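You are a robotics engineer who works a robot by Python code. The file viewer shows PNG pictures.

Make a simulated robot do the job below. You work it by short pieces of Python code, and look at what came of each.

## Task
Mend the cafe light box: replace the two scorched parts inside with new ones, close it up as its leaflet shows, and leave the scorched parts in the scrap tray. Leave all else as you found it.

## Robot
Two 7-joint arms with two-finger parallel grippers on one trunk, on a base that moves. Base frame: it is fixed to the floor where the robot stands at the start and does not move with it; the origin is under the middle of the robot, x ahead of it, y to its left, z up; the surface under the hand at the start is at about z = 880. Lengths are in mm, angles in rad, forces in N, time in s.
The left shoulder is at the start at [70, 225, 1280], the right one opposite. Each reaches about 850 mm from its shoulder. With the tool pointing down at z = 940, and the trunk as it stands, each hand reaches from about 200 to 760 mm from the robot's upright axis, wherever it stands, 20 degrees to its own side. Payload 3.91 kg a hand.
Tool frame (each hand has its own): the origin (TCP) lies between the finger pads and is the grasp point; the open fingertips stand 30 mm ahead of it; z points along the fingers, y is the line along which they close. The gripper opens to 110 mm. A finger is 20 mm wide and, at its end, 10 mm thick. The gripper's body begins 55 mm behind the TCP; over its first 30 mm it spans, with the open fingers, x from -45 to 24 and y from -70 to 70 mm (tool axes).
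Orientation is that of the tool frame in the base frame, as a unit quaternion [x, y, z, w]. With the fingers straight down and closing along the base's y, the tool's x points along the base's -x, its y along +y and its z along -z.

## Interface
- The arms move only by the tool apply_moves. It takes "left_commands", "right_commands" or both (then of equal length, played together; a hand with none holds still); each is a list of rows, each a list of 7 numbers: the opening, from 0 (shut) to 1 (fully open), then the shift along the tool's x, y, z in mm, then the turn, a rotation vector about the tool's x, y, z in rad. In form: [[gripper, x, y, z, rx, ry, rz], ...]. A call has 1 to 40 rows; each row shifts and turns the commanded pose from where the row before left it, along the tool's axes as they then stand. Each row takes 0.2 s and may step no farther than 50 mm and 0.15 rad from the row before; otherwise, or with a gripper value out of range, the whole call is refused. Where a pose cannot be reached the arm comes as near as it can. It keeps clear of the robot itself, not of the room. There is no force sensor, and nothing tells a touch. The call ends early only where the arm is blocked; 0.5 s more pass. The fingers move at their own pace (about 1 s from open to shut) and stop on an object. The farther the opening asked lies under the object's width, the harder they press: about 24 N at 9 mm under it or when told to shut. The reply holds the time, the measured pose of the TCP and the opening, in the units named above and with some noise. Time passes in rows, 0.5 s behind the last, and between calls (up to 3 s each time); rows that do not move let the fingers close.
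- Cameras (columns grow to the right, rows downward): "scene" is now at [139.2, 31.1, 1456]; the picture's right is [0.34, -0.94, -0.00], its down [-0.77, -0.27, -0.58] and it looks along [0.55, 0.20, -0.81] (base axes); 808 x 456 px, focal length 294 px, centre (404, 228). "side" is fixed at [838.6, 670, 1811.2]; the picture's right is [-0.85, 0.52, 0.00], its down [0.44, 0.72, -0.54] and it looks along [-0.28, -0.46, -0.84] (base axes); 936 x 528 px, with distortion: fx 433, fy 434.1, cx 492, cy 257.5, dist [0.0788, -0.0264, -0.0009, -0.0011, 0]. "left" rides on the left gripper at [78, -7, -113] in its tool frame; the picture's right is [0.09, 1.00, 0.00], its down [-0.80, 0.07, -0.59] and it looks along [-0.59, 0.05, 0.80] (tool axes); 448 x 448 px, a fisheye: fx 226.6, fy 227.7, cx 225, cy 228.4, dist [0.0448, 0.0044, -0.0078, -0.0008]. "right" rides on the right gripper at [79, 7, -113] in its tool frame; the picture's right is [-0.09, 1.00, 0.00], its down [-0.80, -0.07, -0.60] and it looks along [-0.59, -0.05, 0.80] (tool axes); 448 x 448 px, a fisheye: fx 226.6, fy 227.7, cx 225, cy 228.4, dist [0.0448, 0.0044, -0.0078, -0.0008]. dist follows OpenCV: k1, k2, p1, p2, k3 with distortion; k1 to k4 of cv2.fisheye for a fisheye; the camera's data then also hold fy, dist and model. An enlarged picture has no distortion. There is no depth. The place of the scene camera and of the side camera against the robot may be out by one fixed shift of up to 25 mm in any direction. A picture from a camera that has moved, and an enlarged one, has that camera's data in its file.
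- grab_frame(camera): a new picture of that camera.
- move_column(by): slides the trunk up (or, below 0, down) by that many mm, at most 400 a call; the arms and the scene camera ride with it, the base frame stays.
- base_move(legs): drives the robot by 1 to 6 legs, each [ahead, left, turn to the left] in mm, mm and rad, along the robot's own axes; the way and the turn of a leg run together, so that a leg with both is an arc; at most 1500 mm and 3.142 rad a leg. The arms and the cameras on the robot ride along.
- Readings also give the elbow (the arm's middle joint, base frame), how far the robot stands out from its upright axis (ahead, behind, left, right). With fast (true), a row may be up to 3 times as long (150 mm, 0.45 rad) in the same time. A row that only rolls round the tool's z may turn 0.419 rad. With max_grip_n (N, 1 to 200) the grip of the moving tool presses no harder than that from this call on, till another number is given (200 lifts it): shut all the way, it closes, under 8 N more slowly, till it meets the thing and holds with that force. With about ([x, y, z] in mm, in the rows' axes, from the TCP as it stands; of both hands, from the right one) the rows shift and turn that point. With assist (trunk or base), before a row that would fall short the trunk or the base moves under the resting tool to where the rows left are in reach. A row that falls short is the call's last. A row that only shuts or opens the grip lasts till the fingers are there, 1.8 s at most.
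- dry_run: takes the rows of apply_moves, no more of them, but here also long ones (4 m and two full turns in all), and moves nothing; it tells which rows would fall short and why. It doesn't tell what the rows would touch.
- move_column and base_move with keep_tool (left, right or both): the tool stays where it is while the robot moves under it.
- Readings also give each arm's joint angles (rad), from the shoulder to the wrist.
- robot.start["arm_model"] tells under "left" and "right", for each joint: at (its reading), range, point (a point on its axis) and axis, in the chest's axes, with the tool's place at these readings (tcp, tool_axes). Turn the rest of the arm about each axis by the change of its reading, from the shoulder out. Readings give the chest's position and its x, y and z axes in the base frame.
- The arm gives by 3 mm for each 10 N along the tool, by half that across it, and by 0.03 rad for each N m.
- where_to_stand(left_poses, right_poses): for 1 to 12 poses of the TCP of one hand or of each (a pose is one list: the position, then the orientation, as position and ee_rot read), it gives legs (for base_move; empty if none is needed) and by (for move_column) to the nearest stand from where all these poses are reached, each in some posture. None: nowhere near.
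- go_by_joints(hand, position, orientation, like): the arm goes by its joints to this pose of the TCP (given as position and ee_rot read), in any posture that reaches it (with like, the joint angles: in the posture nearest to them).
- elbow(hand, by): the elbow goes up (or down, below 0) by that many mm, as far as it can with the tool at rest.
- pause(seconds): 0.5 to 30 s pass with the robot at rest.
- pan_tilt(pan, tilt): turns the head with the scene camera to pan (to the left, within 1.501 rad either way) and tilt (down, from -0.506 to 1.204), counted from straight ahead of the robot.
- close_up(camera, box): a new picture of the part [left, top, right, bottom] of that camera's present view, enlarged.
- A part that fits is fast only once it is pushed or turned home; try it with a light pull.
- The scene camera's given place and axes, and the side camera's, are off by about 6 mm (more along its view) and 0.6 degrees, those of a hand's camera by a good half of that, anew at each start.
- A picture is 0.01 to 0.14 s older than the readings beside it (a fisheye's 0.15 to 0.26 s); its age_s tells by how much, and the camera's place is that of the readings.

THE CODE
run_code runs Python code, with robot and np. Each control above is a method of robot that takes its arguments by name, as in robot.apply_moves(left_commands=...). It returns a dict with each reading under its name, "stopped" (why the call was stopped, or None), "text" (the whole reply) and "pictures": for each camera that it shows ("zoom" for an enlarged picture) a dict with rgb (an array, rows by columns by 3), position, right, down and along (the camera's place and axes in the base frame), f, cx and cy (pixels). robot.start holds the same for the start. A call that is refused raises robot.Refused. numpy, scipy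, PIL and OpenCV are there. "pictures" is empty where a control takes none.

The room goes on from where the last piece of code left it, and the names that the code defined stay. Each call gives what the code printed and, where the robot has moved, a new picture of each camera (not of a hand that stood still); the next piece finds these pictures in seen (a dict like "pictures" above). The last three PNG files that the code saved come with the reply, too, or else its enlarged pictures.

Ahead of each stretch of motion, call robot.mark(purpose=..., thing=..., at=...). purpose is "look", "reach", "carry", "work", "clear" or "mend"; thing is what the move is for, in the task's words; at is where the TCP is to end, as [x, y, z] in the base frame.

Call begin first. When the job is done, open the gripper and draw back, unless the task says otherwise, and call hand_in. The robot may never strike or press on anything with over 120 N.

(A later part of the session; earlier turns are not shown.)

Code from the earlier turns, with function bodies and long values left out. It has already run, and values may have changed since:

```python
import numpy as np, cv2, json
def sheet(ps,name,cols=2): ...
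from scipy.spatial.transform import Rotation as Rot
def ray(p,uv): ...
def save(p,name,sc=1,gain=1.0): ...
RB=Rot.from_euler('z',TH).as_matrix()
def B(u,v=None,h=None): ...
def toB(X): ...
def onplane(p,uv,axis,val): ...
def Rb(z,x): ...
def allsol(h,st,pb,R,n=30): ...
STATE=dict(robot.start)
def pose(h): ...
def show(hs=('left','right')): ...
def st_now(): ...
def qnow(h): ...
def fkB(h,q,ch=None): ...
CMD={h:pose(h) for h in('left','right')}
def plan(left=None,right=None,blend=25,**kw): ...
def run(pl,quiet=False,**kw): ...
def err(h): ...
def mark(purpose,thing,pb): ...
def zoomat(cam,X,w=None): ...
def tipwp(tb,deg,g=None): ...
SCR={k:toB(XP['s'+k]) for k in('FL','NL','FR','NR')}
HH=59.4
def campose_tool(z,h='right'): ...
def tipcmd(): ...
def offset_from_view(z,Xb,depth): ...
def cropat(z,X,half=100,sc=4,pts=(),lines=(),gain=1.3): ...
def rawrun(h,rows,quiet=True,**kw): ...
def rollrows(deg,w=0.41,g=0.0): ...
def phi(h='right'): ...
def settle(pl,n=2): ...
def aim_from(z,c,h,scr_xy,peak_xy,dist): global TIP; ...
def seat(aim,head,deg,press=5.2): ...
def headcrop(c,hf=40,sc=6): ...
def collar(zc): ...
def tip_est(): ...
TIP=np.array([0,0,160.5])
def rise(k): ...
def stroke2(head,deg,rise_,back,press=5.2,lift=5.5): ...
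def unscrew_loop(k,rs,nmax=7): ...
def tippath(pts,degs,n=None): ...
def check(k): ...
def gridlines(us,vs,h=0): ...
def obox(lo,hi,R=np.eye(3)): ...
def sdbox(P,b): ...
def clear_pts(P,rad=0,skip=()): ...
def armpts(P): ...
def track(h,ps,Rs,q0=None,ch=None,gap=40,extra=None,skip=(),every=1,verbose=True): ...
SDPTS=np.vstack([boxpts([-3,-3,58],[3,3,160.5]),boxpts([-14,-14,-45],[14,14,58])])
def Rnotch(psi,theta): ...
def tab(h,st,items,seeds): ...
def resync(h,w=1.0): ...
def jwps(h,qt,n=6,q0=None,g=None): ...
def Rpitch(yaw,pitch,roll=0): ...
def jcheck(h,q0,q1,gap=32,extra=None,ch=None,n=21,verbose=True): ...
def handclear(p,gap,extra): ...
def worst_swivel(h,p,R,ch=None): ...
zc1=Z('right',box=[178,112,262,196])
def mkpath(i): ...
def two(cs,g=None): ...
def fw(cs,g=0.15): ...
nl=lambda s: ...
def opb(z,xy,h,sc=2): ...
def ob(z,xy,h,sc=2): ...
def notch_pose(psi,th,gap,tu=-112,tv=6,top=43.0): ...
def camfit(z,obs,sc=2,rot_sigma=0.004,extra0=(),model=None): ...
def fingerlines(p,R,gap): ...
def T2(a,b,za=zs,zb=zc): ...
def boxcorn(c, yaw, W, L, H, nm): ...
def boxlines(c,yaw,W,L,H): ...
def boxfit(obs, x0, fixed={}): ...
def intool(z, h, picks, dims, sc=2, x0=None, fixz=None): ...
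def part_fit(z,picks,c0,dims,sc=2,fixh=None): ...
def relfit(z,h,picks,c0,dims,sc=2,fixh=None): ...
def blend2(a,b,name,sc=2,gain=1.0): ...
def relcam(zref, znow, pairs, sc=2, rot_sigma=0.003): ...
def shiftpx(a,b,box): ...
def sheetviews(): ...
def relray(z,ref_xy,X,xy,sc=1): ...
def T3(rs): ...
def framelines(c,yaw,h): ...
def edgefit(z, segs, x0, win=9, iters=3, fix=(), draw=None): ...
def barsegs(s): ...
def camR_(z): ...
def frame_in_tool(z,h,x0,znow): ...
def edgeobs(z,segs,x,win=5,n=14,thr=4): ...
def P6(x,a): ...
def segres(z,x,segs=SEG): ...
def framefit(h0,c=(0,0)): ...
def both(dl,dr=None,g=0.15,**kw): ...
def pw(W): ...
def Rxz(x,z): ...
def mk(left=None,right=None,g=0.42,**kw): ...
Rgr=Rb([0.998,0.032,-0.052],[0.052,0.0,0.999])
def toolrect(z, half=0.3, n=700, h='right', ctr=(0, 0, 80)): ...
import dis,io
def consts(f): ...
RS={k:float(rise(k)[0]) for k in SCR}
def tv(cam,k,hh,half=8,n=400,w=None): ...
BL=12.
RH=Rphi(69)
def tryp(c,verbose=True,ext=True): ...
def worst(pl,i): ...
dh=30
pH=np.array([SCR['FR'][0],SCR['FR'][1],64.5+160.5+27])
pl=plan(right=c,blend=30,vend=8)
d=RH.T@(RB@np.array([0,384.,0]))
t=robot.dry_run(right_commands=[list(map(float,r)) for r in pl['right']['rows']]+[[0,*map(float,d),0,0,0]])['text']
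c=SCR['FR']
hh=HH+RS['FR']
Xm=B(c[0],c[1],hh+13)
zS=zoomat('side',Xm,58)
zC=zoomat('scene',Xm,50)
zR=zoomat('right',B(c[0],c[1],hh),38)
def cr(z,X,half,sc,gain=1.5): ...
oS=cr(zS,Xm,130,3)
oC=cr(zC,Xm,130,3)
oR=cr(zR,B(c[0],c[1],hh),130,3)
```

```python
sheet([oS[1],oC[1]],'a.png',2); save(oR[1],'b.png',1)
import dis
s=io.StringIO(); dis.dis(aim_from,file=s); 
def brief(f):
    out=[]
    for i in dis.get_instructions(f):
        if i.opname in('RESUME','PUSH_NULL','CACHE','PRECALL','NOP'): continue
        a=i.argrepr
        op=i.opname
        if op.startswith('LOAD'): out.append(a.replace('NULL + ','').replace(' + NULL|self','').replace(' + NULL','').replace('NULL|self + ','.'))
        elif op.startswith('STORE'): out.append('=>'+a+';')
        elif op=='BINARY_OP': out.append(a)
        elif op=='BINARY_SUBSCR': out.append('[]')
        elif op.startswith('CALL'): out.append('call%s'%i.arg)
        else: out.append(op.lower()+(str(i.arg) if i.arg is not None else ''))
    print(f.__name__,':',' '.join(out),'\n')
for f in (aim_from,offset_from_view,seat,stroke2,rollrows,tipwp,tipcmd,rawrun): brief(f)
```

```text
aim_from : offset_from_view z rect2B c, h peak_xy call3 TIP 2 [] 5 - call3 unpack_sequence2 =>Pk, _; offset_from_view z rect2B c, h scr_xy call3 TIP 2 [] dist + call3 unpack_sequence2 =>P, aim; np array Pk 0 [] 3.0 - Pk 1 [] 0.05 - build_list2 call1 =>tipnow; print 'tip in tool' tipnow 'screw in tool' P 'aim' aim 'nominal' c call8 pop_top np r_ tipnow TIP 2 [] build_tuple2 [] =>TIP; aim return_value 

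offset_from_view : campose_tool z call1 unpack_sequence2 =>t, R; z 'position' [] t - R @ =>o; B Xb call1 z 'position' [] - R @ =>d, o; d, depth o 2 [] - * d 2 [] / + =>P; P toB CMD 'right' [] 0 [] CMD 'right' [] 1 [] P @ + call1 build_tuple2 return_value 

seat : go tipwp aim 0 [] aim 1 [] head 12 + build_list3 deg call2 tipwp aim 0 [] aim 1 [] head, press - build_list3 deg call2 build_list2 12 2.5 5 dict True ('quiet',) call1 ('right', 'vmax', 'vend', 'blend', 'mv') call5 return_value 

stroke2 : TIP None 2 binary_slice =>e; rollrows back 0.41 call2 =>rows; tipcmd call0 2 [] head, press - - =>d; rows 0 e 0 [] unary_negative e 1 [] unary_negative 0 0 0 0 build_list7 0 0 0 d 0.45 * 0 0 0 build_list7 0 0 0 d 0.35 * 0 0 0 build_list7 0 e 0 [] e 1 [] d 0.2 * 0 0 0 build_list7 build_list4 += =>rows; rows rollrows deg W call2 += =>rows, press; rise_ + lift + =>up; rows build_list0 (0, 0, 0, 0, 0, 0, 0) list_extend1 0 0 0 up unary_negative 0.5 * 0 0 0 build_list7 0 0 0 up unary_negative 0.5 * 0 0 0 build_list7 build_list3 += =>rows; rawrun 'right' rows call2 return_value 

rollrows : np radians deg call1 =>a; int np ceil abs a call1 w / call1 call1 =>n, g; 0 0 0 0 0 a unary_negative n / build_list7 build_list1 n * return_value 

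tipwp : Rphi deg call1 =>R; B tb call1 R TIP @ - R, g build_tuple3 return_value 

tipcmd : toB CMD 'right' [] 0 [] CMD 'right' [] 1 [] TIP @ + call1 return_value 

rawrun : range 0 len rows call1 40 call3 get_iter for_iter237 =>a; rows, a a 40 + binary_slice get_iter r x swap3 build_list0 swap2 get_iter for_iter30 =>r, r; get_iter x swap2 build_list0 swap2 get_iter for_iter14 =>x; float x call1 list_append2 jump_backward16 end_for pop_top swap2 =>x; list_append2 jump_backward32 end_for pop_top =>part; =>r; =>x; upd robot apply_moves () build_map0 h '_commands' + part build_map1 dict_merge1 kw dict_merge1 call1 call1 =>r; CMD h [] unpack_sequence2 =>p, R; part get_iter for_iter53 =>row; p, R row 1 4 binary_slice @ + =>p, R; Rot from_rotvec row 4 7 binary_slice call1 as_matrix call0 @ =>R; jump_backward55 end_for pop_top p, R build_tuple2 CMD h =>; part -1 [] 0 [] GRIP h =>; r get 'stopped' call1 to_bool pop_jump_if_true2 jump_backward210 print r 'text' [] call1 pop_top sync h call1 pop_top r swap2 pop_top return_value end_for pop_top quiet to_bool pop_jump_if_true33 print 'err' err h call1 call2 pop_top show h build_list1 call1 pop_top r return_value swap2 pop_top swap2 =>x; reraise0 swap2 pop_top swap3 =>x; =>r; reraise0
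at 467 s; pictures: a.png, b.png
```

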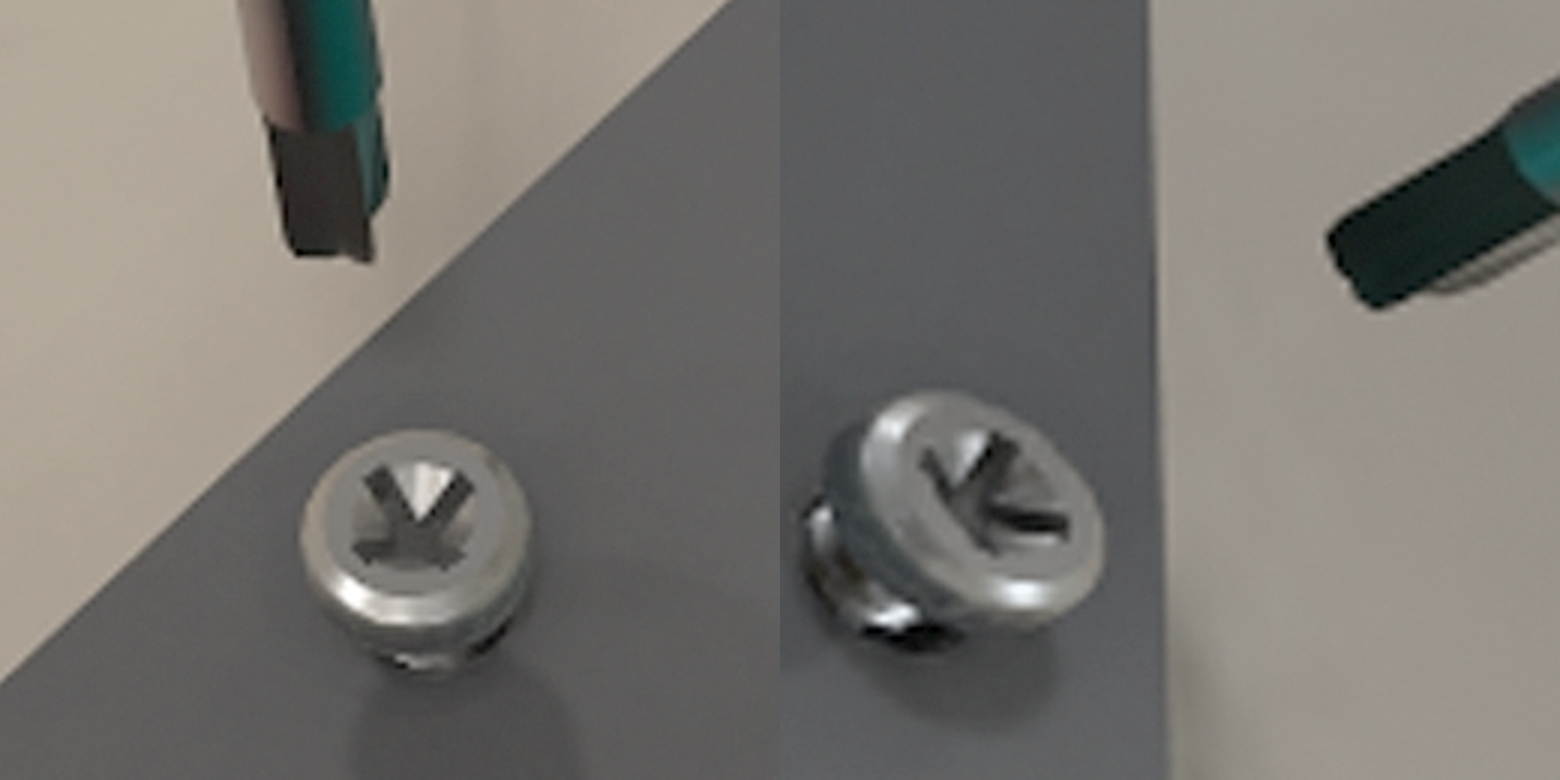

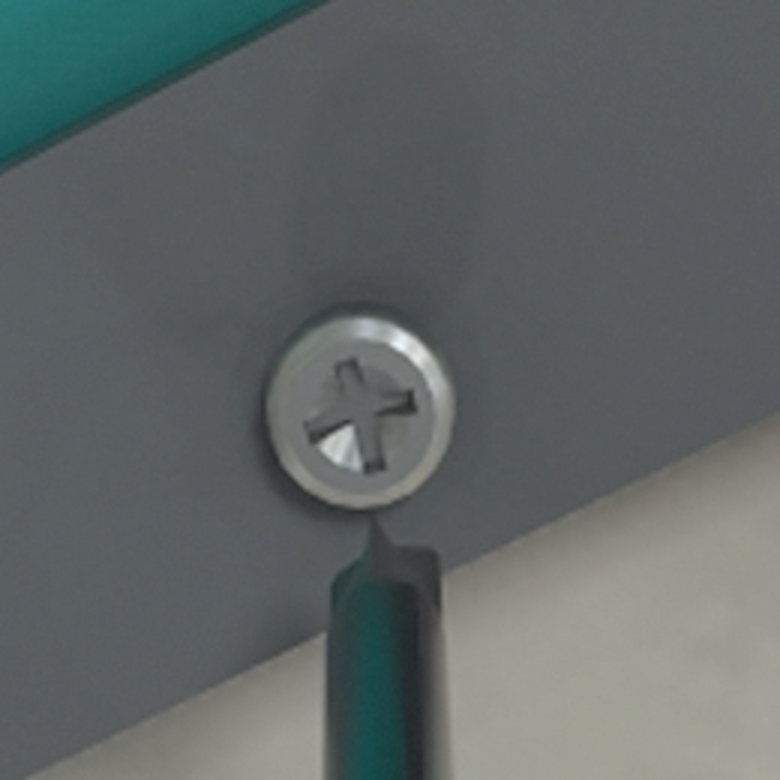

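```python
brief(relray); brief(campose_tool); brief(resync); brief(check); brief(tip_est); brief(collar)
Xs=np.array([c[0],c[1],hh])
print('screw by side',onplane(oS[0],(414/3,516/3),2,hh),'by scene',onplane(oC[0],(218/3,491/3),2,hh),'by hand',onplane(oR[0],(361/3,417/3),2,hh))
r1=relray(oS[0],(414,516),Xs,(335,237),3); r2=relray(oC[0],(218,491),Xs,(583,267),3); r3=relray(oR[0],(361,417),Xs,(374,511),3)
T=T3([r1,r2]); print('tip',T, 'rel',T[0]-Xs)
t,R=campose_tool(oR[0]); print('tool by pic',toB(t), 'tip in tool (abs)',(B(*T[0])-t)@R)
p,R_=pose('right'); print('tip in tool (reading)',(B(*T[0])-p)@R_)
print('cmd tip',tipcmd())
```

```text
relray : ray z np array ref_xy float call2 sc / call2 unpack_sequence2 =>o, d; B X call0 =>Xb; Xb, o - np dot Xb, o - d call2 d * - =>sh; ray z np array xy float call2 sc / call2 unpack_sequence2 =>o2, d2; o2, sh + d2 build_tuple2 return_value 

campose_tool : camR z call1 CAL h [] 1 [] T @ =>R, z; 'position' [] R CAL h [] 0 [] @ - =>p, R; MOUNT h [] 1 [] T @ =>Rt, p; Rt MOUNT h [] 0 [] @ - Rt build_tuple2 return_value 

resync : pose h call1 unpack_sequence2 =>p1, R1; toolpose robot grab_frame h ('camera',) call1 'pictures' [] h [] h call2 unpack_sequence2 =>p2, R2; p1, p2 + 2 / =>p; Rot from_matrix R1, R2 build_list2 call1 mean call0 as_matrix call0 =>R; Rot from_matrix R CMD h [] 1 [] T @ call1 as_rotvec call0 =>d; print h 'resync' p CMD h [] 0 [] - RB @ round 1 call1 d RB @ 1000 * round 1 call1 call4 pop_top CMD h [] 0 [] p CMD h [] 0 [] - w * + Rot from_rotvec d, w * call1 as_matrix call0 CMD h [] 1 [] @ build_tuple2 CMD h =>; return_const8 

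check : tip_est call0 0 [] =>e, e; 0.9 0.4 build_list2 * TIP None 2 =>; rise k call1 =>rs; print k 'tip' e 'rise' rs 'q7' qnow 'right' call1 6 [] 'elbow' toB STATE 'right_elbow' [] call1 round call0 'err' err 'right' call1 0 [] call11 pop_top e, rs build_tuple2 return_value 

tip_est : Z 'right' build_list0 (178, 112, 262, 196) list_extend1 ('box',) call2 =>zc; TIP1 collar zc call1 COL1 - 2.87 * + zc build_tuple2 return_value 

collar : zc 'rgb' [] astype float call1 =>a, a; (Ellipsis, 0) [] np maximum a (Ellipsis, 1) [] a (Ellipsis, 2) [] call2 - a (Ellipsis, 0) [] 20 + / =>red; cv2 GaussianBlur red (0, 0) 1.0 call3 =>m; campose_tool zc call1 unpack_sequence2 =>t, R; proj zc, t R build_list0 (12, 0, 56) list_extend1 @ + call2 0 [] =>c; int c 1 [] call1 45 - =>y0; np arange int c 0 [] call1 110 - int c 0 [] call1 110 + call2 =>cols, m; y0, y0 130 + binary_slice None None build_slice2 cols build_tuple2 [] =>sub; sub 0.22 compare_op132 a, y0 y0 130 + binary_slice None None build_slice2 cols 1 build_tuple3 [] a, y0 y0 130 + binary_slice None None build_slice2 cols 2 build_tuple3 [] - 25 compare_op2 & =>isr; cv2 connectedComponentsWithStats isr astype np uint8 call1 call1 unpack_sequence4 =>n, lab; =>st, cen; 1 np argmax st 1 None build_slice2 4 build_tuple2 [] call1 + =>k, lab; k compare_op72 =>mk; np argmax mk 0 call2 astype float call1 =>top; np nan top mk any 0 call1 unary_invert =>; st, k 0 build_tuple2 [] cols 0 [] + =>xl; xl st, k 2 build_tuple2 [] + 1 - =>xr; xl xr + 2 / =>xm; np abs cols xm - call1 35 compare_op2 =>sel; np nanmean top sel [] call1 y0 + =>yt; ray zc xm yt build_tuple2 call2 unpack_sequence2 =>o; =>d; o t - R @ =>o; d R @ =>d; o d 56 o 2 [] - * d 2 [] / + None 2 binary_slice return_value 

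screw by side [  89.967 -192.228   64.51 ] by scene [  90.017 -191.75    64.51 ] by hand [  88.16  -192.398   64.51 ]
tip (array([  91.81, -192.34,   91.68]), array([0.3, 0.3])) rel [ 1.374 -0.491 27.17 ]
tool by pic [  90.019 -192.08   251.677] tip in tool (abs) [  0.01    2.81  159.982]
tip in tool (reading) [ -0.328   2.634 158.624]
cmd tip [  91.017 -192.289   91.5  ]
at 467 s; pictures: none, as the robot has not moved
```

```python
def in_tool(z,uv,depth):
    t,R=campose_tool(z); o,d=ray(z,uv); o=(o-t)@R; d=d@R
    return o+d*(depth-o[2])/d[2]
TIP[2]=160.2
def peak2tip(Pk,bl):
    a=np.radians(-bl); return Pk[:2]-3.0*np.array([np.cos(a),np.sin(a)])
Pk=in_tool(oR[0],(374/3,511/3),TIP[2]-5); Ps=in_tool(oR[0],(361/3,417/3),TIP[2]+27.2)
print('peak',Pk,'tip',peak2tip(Pk,12),'screw',Ps)
Rc=RB.T@CMD['right'][1]
rel=np.r_[peak2tip(Pk,12)-Ps[:2],0]; print('tip-screw by hand cam (box)',Rc@rel)
print('old held tip',peak2tip(in_tool(zc1,(263.5,194),155.5),0))
# blade angle from wing ends, slot angle in tool
wl=in_tool(oR[0],(332/3,581/3),TIP[2]-5); wr=in_tool(oR[0],(439/3,551/3),TIP[2]-5); d=wr-wl; print('wings',wl,wr,np.degrees(np.arctan2(d[0],d[1])),(wl+wr)/2)
sl=in_tool(oR[0],(306/3,433/3),TIP[2]+27.2); sr=in_tool(oR[0],(416/3,401/3),TIP[2]+27.2); d=sr-sl; print('slot',np.degrees(np.arctan2(d[0],d[1])),np.linalg.norm(d))
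```

```text
peak [  2.292   0.383 155.2  ] tip [-0.642  1.007] screw [ -1.476  -0.405 187.4  ]
tip-screw by hand cam (box) [1.616 0.272 0.   ]
old held tip [-0.8    0.346]
wings [ -1.119  -2.131 155.2  ] [ -0.06    3.649 155.2  ] 10.386307691911679 [ -0.59    0.759 155.2  ]
slot 10.663332818426875 6.655264433090823
at 467 s; pictures: none, as the robot has not moved
```

```python
W=0.31
TIP[:2]=[-0.55,0.6]
def trow(db,g=0.0):
    """row for a shift given in box axes, at the commanded orientation"""
    d=CMD['right'][1].T@(RB@np.array(db,float)); return [g,*d,0,0,0]
def first_seat(corr,head,press=5.9):
    """from hover: shift by corr (box uv) on the way down, seat, then put the roll axis over the screw"""
    d=tipcmd()[2]-(head-press); e=TIP[:2]
    top=d-press-6.0
    rows=[trow([corr[0]*0.7,corr[1]*0.7,-top*0.55]),trow([corr[0]*0.3,corr[1]*0.3,-top*0.45]),trow([0,0,-4]),trow([0,0,-3.5]),trow([0,0,-2.8]),[0,e[0],e[1],press+6-10.3,0,0,0]]
    return rows
def lift_rows(press=5.9,lift=5.0):
    up=press+lift
    return [[0,0,0,0,0,0,0],[0,0,0,-up*0.5,0,0,0],[0,0,0,-up*0.5,0,0,0]]
head=HH+RS['FR']
mark('work','screw',(c[0],c[1],head-5.9+TIP[2]))
rows=first_seat((-1.3,0.1),head)
rawrun('right',rows,quiet=False)
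print(tipcmd(),rise('FR'))
def two(k,hh,name='a.png',up=3,half=110,sc=3,cams=('side','scene','right')):
    c=SCR[k]; X=B(c[0],c[1],hh+up); out=[]
    for cam in cams:
        z=zoomat(cam,X,{'side':58,'scene':50,'right':38,'left':38}[cam]); out.append(cropat(z,X,half=half,sc=sc,gain=1.6))
    sheet([o[1] for o in out],name,len(out)); return [o[0] for o in out]
zz=two('FR',head,half=100)
```

```text
err (array([-0.4,  0.6,  2.4]), array([4.5, 4.4, 3.5]))
right tcp [  89.092 -191.894  221.217] z [-0.004  0.005 -1.   ] x [0.355 0.935 0.003] gap 32.8 q [ 1.634  0.934 -1.908  1.347 -1.297  0.105 -2.304] elbow [-174. -289.  561.]
base [-462.271  151.726] 0.054 chest [49.6, 380.9, 1434.1] t 468.4
[  89.862 -193.206   58.61 ] [ 5.01 -0.01  0.97]
at 468 s; pictures: scene, right, left, side, a.png
```

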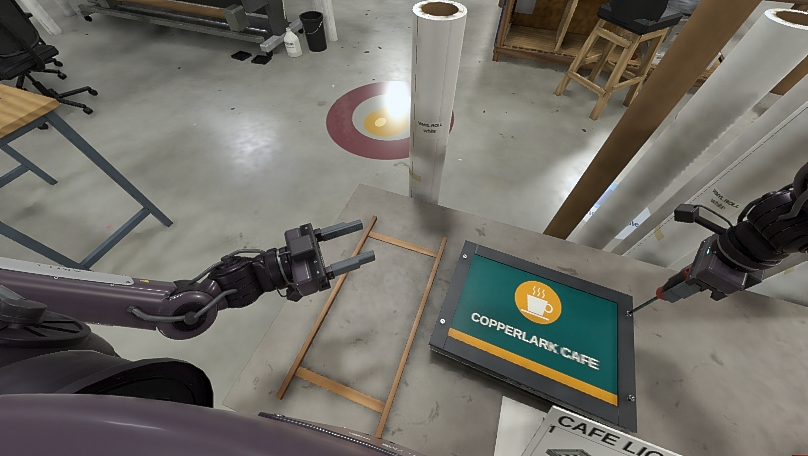

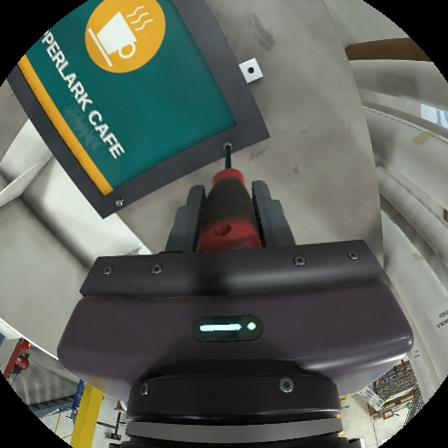

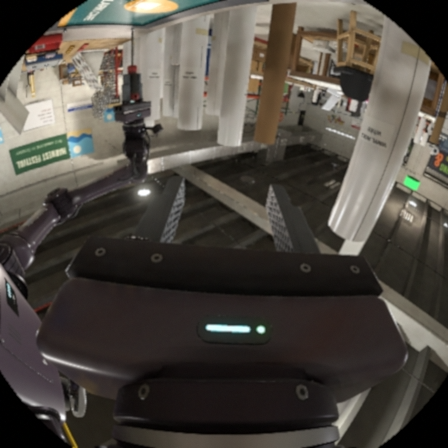

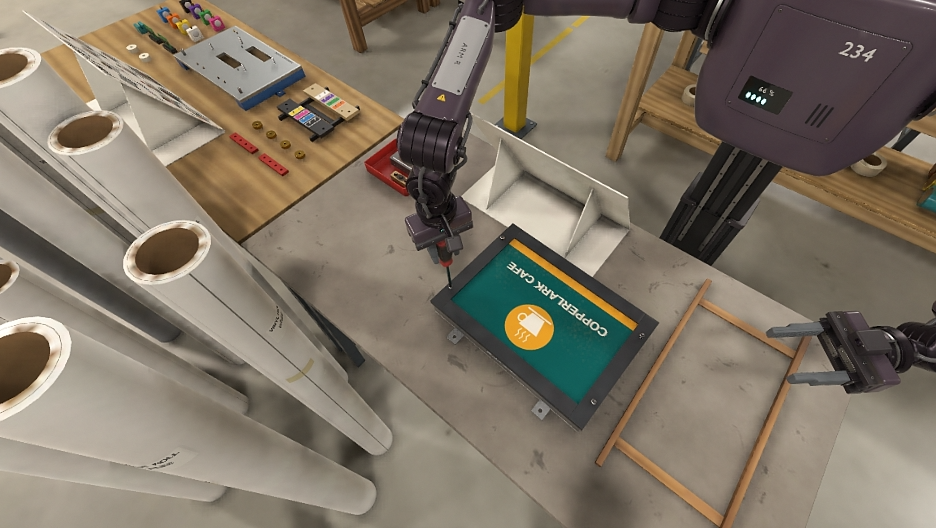

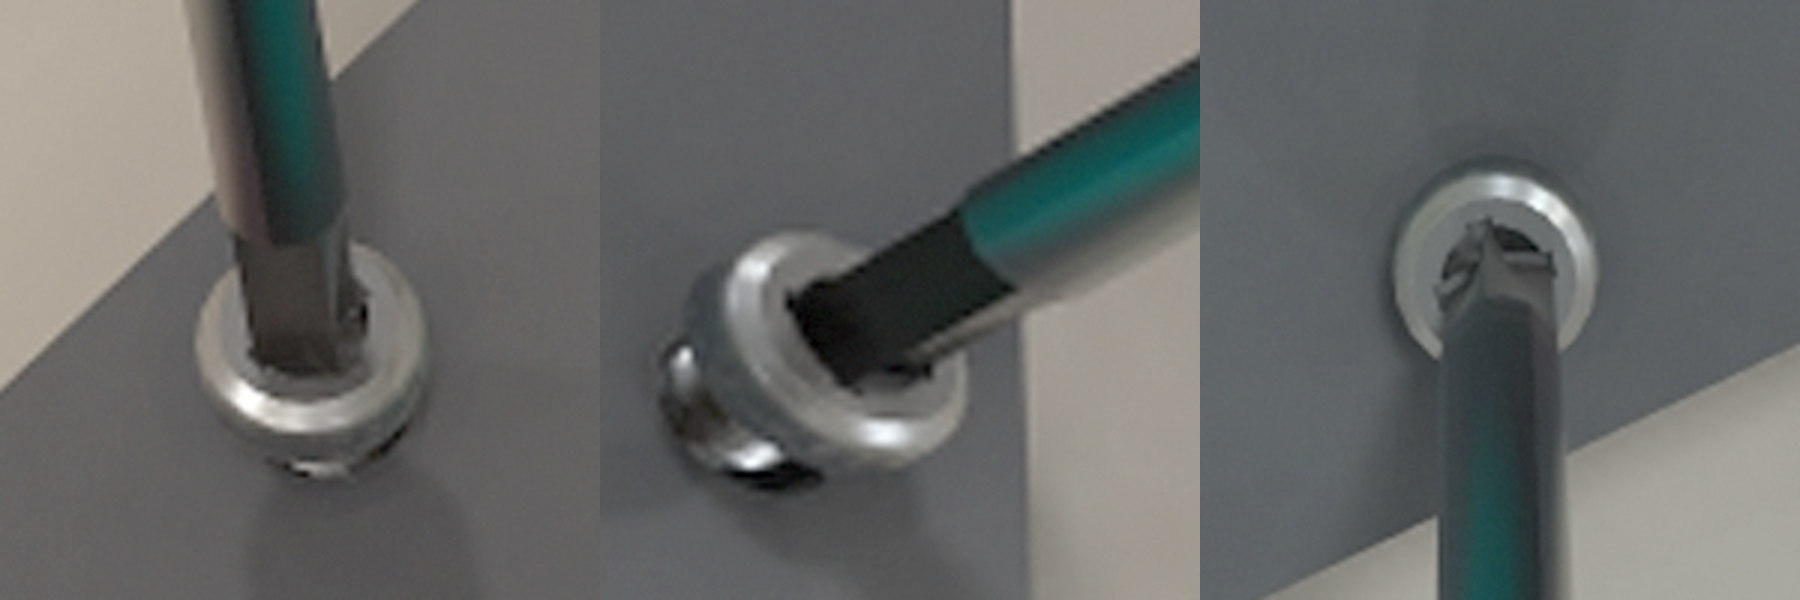

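```python
e0=tip_est()[0]; print('seated tip',e0)
rawrun('right',rollrows(-270,W)+lift_rows(),quiet=False)
print(rise('FR'),tip_est()[0],tipcmd())
zz=two('FR',head-0.75,half=100)
```

```text
seated tip [2.443 0.745]
err (array([ 0.2,  0.2, -2. ]), array([-3.8,  1.3, -0.4]))
right tcp [  89.7   -192.295  227.717] z [-0.001 -0.004 -1.   ] x [-0.933  0.359 -0.   ] gap 33.0 q [ 1.665  0.935 -1.925  1.361 -1.311  0.108  2.424] elbow [-173. -290.  566.]
base [-462.175  151.696] 0.054 chest [51.2, 381.6, 1433.4] t 472.7
[ 4.36 -0.04  0.97] [3.979 0.622] [  90.227 -192.115   69.51 ]
at 473 s; pictures: scene, right, left, side, a.png
```

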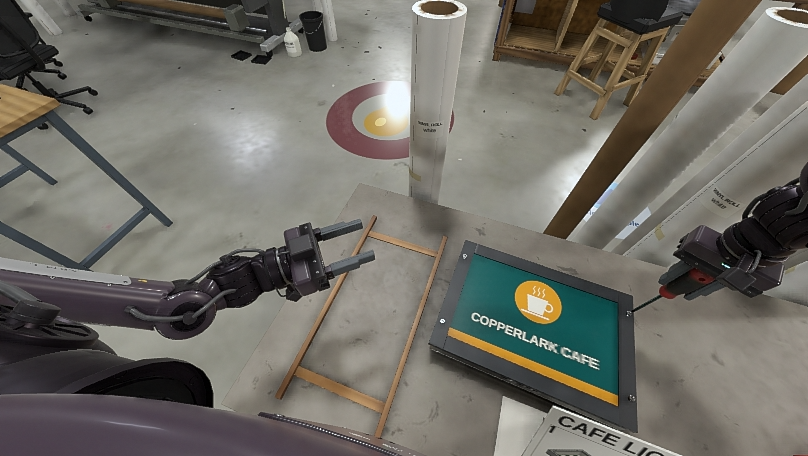

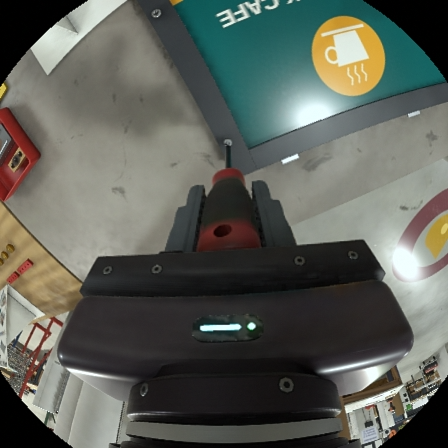

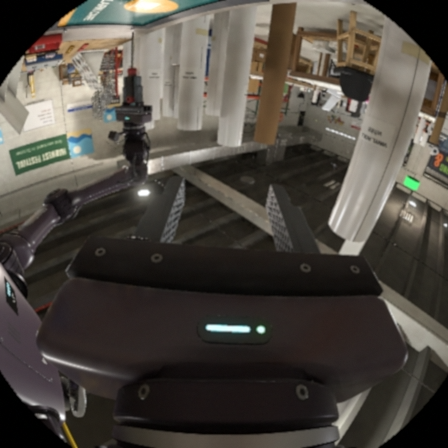

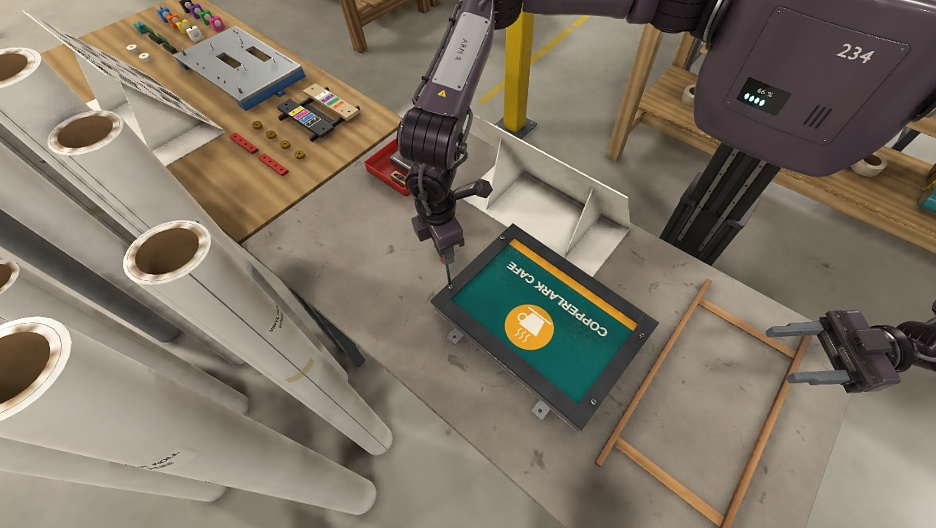

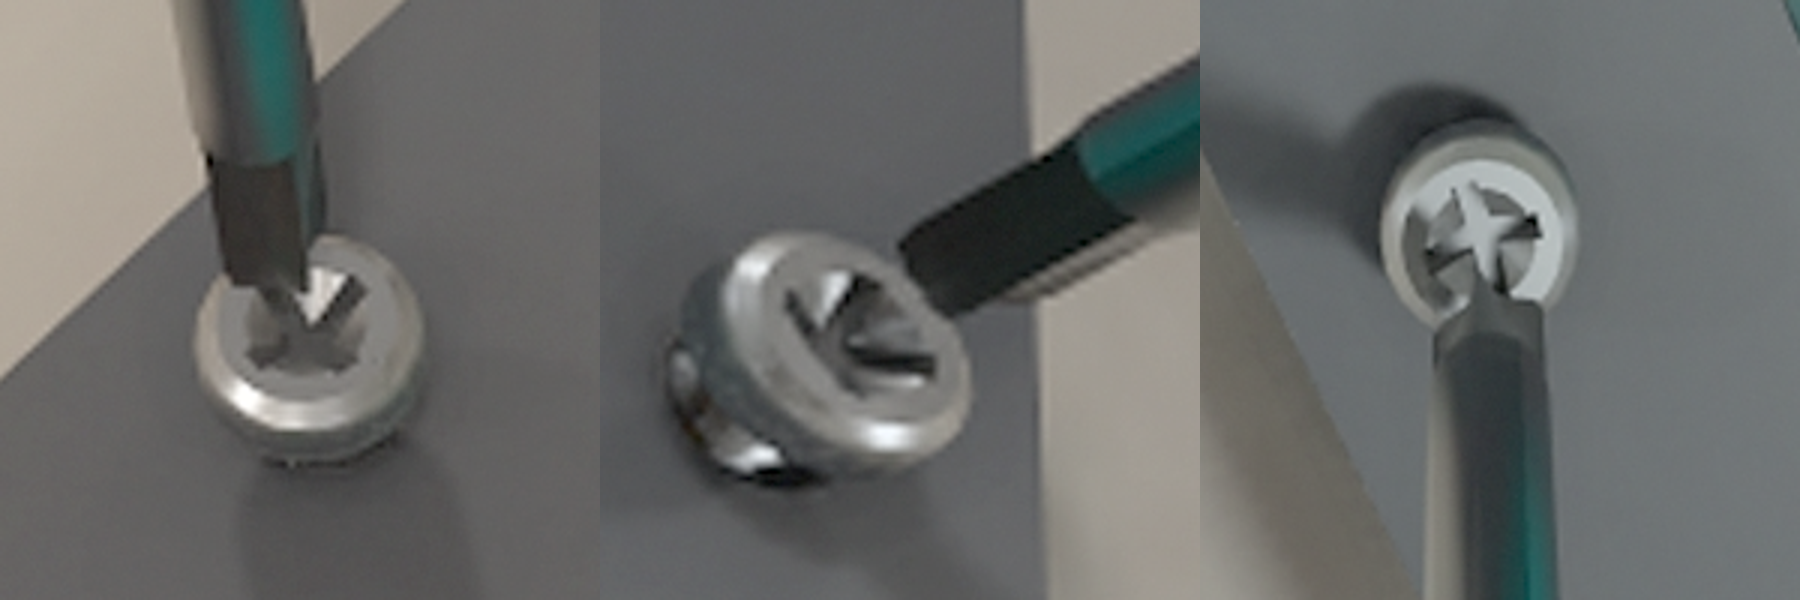

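```python
def meas(zz,k,hh,S=None,C=None,H=None,dist=None,sc=3):
    """S,C: (screw_xy,tip_xy) in side/scene crops; H: (screw_xy,peak_xy,wingL,wingR) in hand crop"""
    c=SCR[k]; Xs=np.array([c[0],c[1],hh]); rel=None
    if S and C:
        T=T3([relray(zz[0],S[0],Xs,S[1],sc),relray(zz[1],C[0],Xs,C[1],sc)]); rel=T[0]-Xs; print('side/scene: tip-screw',rel.round(2),T[1])
        if dist is None: dist=rel[2]
    if H:
        z=zz[-1]; f=lambda xy,dep: in_tool(z,(xy[0]/sc,xy[1]/sc),dep)
        Ps=f(H[0],TIP[2]+dist); Pk=f(H[1],TIP[2]-5); bl=BL
        if len(H)>2:
            wl,wr=f(H[2],TIP[2]-5),f(H[3],TIP[2]-5); d=wr-wl; bl=np.degrees(np.arctan2(d[0],d[1])); print('blade',round(bl,1),'wing mid',((wl+wr)/2)[:2].round(2))
        e=peak2tip(Pk,bl); Rc=RB.T@CMD['right'][1]
        print('hand: tip in tool',e.round(2),'screw in tool',Ps[:2].round(2),'tip-screw (box)',(Rc@np.r_[e-Ps[:2],0])[:2].round(2),'axis-screw',(Rc@np.r_[-Ps[:2],0])[:2].round(2))
    return rel
meas(zz,'FR',HH+4.36,S=((308,325),(267,264)),C=((261,333),(332,272)),H=((281,240),(287,280),(235,328),(341,305)))
print(phi(),toB(CMD['right'][0]))
```

```text
side/scene: tip-screw [ 1.04 -0.56  5.6 ] [0.63 0.63]
blade 7.0 wing mid [1.07 0.94]
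hand: tip in tool [-0.03  1.4 ] screw in tool [2.09 0.75] tip-screw (box) [ 2.22 -0.16] axis-screw [ 1.69 -1.45]
159.00000000000003 [  89.499 -192.478  229.71 ]
at 473 s; pictures: none, as the robot has not moved
```

```python
TIP[:2]=[-0.4,0.2]
def stroke(head,deg=270,back=270,shift=(0,0),press=5.9,lift=5.0,lift_after=True):
    e=TIP[:2]; rows=rollrows(back,0.41) if back else []
    Rn=CMD['right'][1]@Rot.from_euler('z',-np.radians(back)).as_matrix()
    s=Rn.T@(RB@np.array([shift[0],shift[1],0.]))
    d=tipcmd()[2]-(head-press)
    rows+=[[0,s[0]-e[0],s[1]-e[1],0,0,0,0],[0,0,0,d*0.45,0,0,0],[0,0,0,d*0.35,0,0,0],[0,e[0],e[1],d*0.2,0,0,0]]
    rows+=rollrows(-deg,W)
    if lift_after: rows+=lift_rows(press,lift)
    return rawrun('right',rows)
def drive(k,shift=(0,0),stop=0.8,nmax=7):
    for i in range(nmax):
        r0=RS[k]
        if r0<stop: break
        r=stroke(HH+r0,shift=shift); shift=(0,0)
        rs=rise(k); RS[k]=float(rs[0])
        print(k,'rise',rs,'tip',tip_est()[0].round(1),'q7',qnow('right')[6],'gap',STATE['right_gripper_opening'] if 'right_gripper_opening' in STATE else '', 'elbow',toB(STATE['right_elbow']).round(),'err',err('right'))
        if r.get('stopped') or abs(r0-RS[k]-0.75)>0.25: print('!! check'); break
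RS['FR']=4.36
print([k for k in STATE])
drive('FR',shift=(-0.8,0.1),nmax=2)
zz=two('FR',HH+RS['FR'],half=100)
```

```text
['stopped', 'text', 'clock', 'left_position', 'left_ee_rot', 'left_finger_gap', 'left_joint angles', 'left_elbow', 'right_position', 'right_ee_rot', 'right_finger_gap', 'right_joint angles', 'right_elbow', 'trunk travel left (down, up)', 'robot x, y, heading', 'stands out', 'chest position', 'chest axes', 'head pan, tilt', 'pictures', 'arm_model', "left joints allow a turn about the tool's z of", "right joints allow a turn about the tool's z of"]
FR rise [ 3.67 -0.05  0.98] tip [3.5 0.1] q7 2.412 gap  elbow [-174. -291.  566.] err (array([1.3, 0.3, 0.2]), array([-0.7, -1.9, -4.5]))
FR rise [ 3.14 -0.06  0.99] tip [ 3.1 -0.2] q7 2.426 gap  elbow [-174. -289.  567.] err (array([ 1.1, -0.2,  0.8]), array([-5.7,  2. , -4.5]))
at 488 s; pictures: scene, left, side, a.png
```

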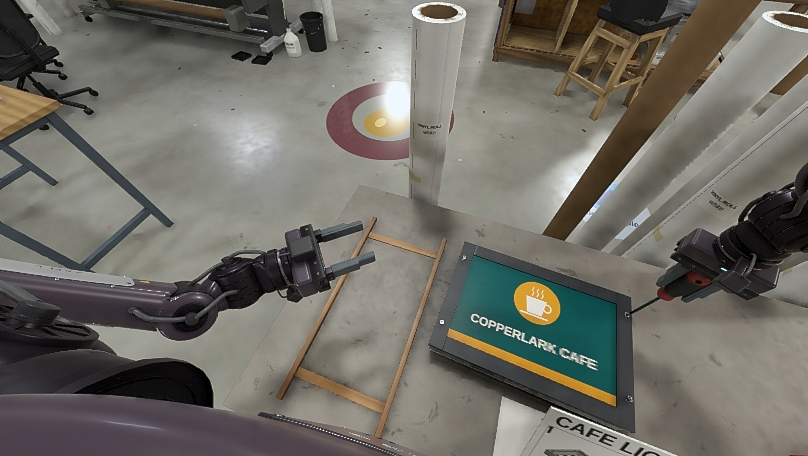

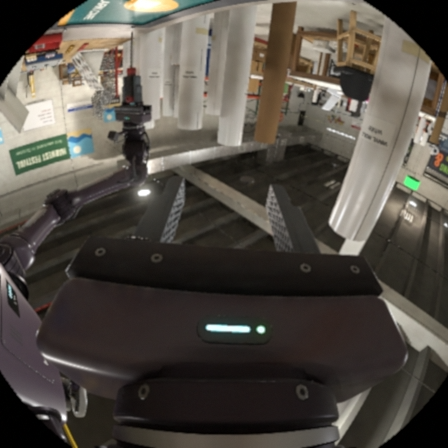

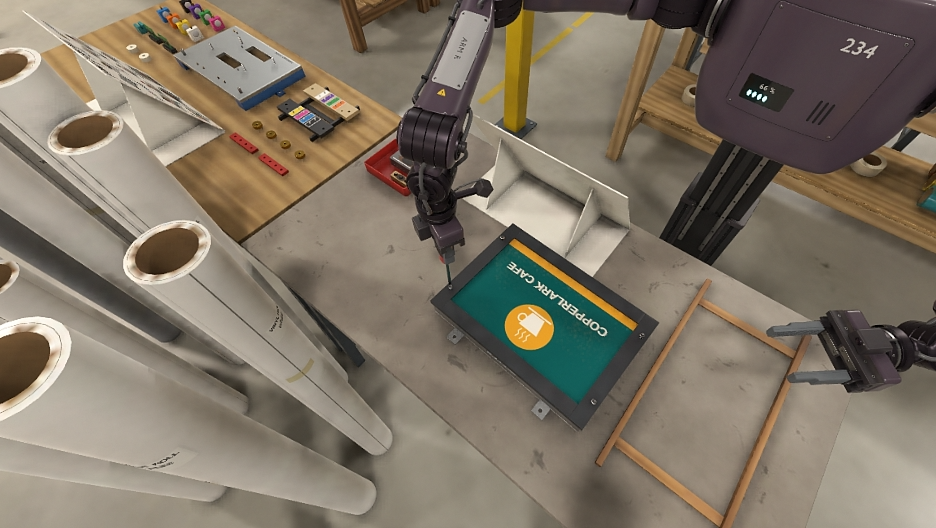

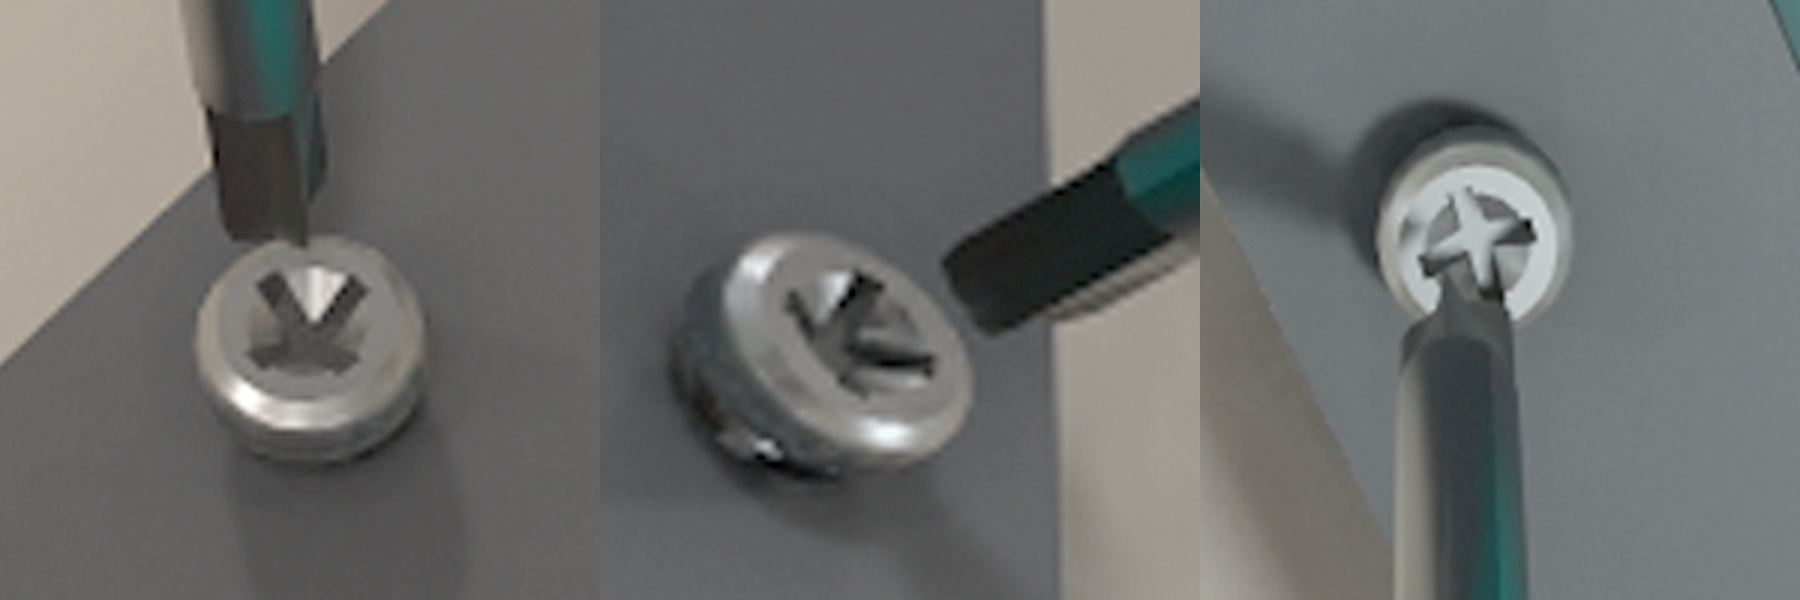

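```python
meas(zz,'FR',HH+3.14,S=((308,325),(267,221)),C=((261,333),(378,290)),H=((276,245),(253,270),(205,328),(308,305)))
print(phi(),toB(CMD['right'][0]),tipcmd(),HH+3.14); show(('right',)); print([rise('FR') for i in range(3)], STATE['trunk travel left (down, up)'])
```

```text
side/scene: tip-screw [-0.07 -1.5   7.3 ] [0.55 0.55]
blade 7.3 wing mid [0.5  0.32]
hand: tip in tool [-0.07  0.71] screw in tool [0.65 1.52] tip-screw (box) [ 0.39 -1.01] axis-screw [ 0.07 -1.65]
158.99999999999997 [  88.699 -192.378  228.27 ] [  89.144 -192.334   68.07 ] 62.54
right tcp [  89.83  -192.546  229.117] z [-0.002 -0.006 -1.   ] x [-0.932  0.363 -0.   ] gap 33.2 q [ 1.641  0.939 -1.908  1.361 -1.306  0.094  2.426] elbow [-174. -289.  567.]
base [-462.175  151.696] 0.054 chest [51.6, 381.2, 1438.7] t 488.1
[array([ 3.14, -0.06,  0.99]), array([ 3.14, -0.06,  0.99]), array([ 3.14, -0.06,  0.99])] [-942.0, -3.0]
at 488 s; pictures: 1372_zoom.png, 1374_zoom.png, 1376_zoom.png
```

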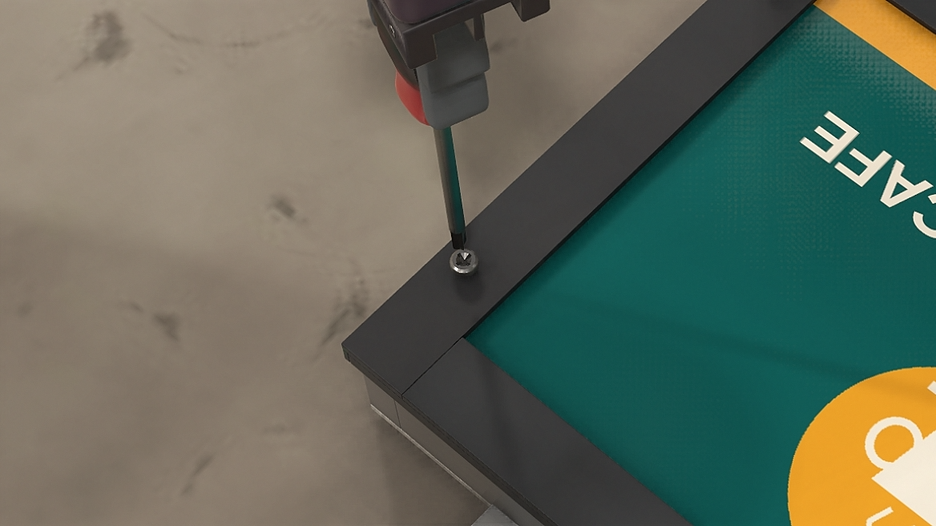

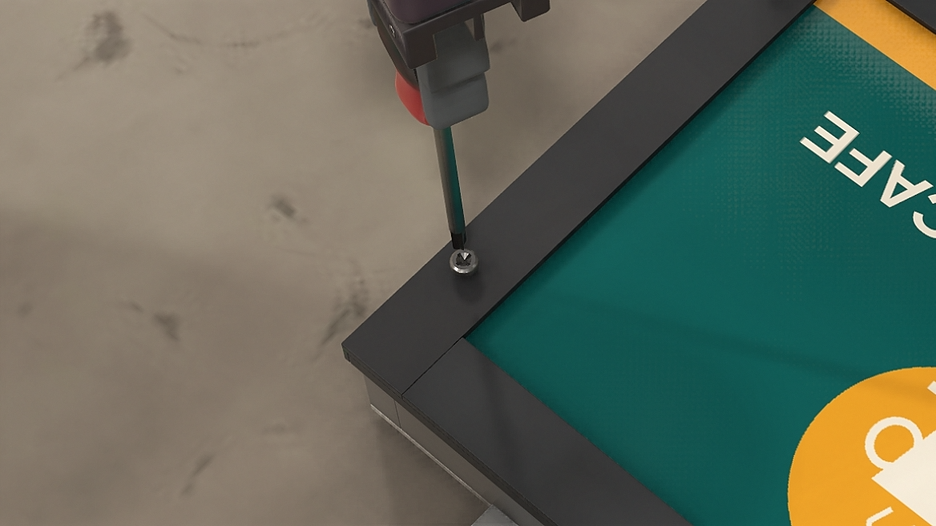

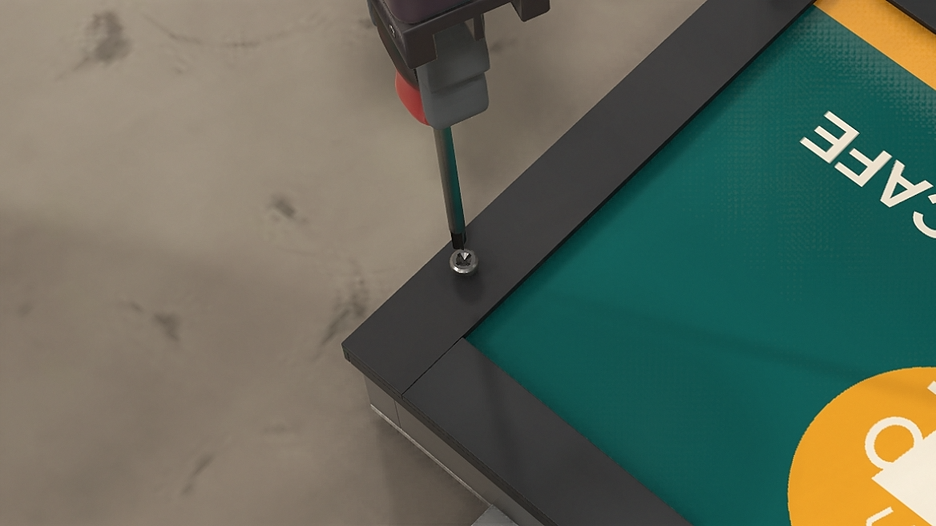

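```python
PRESS=7.0
def drive(k,shift=(0,0),stop=0.8,nmax=7,deg=273,back=273):
    for i in range(nmax):
        r0=RS[k]
        if r0<stop: break
        r=stroke(HH+r0,deg=deg,back=back,shift=shift,press=PRESS,lift=3.5); shift=(0,0)
        rs=rise(k); RS[k]=float(rs[0])
        e=err('right')
        print(k,'rise',rs,'d',round(r0-RS[k],2),'tip',tip_est()[0].round(1),'q7',qnow('right')[6],'gap',STATE['right_finger_gap'], 'elbow',toB(STATE['right_elbow']).round(),'chest',STATE['chest position'][2],'err',e[0],e[1])
        if r.get('stopped') or abs(r0-RS[k]-0.75)>0.2: print('!! check'); break
drive('FR',shift=(0.1,0.8),nmax=3)
zz=two('FR',HH+RS['FR'],half=100)
```

```text
FR rise [ 2.36 -0.03  0.98] d 0.78 tip [ 3.  -0.2] q7 2.428 gap 32.7 elbow [-178. -290.  562.] chest 1429.3 err [ 0.6 -0.6 -1.3] [-5.   3.9 -4.5]
FR rise [ 1.55 -0.01  0.98] d 0.81 tip [ 3.  -0.2] q7 2.405 gap 32.7 elbow [-178. -289.  565.] chest 1447.0 err [-0.2 -1.7 -0.1] [ 1.2 -2.5 -6.5]
FR rise [ 0.8  -0.03  0.99] d 0.75 tip [ 3.  -0.2] q7 2.41 gap 32.7 elbow [-178. -289.  565.] chest 1445.0 err [ 0.3  0.2 -1.2] [ 0.7  1.9 -0.4]
at 512 s; pictures: scene, right, left, side, a.png
```

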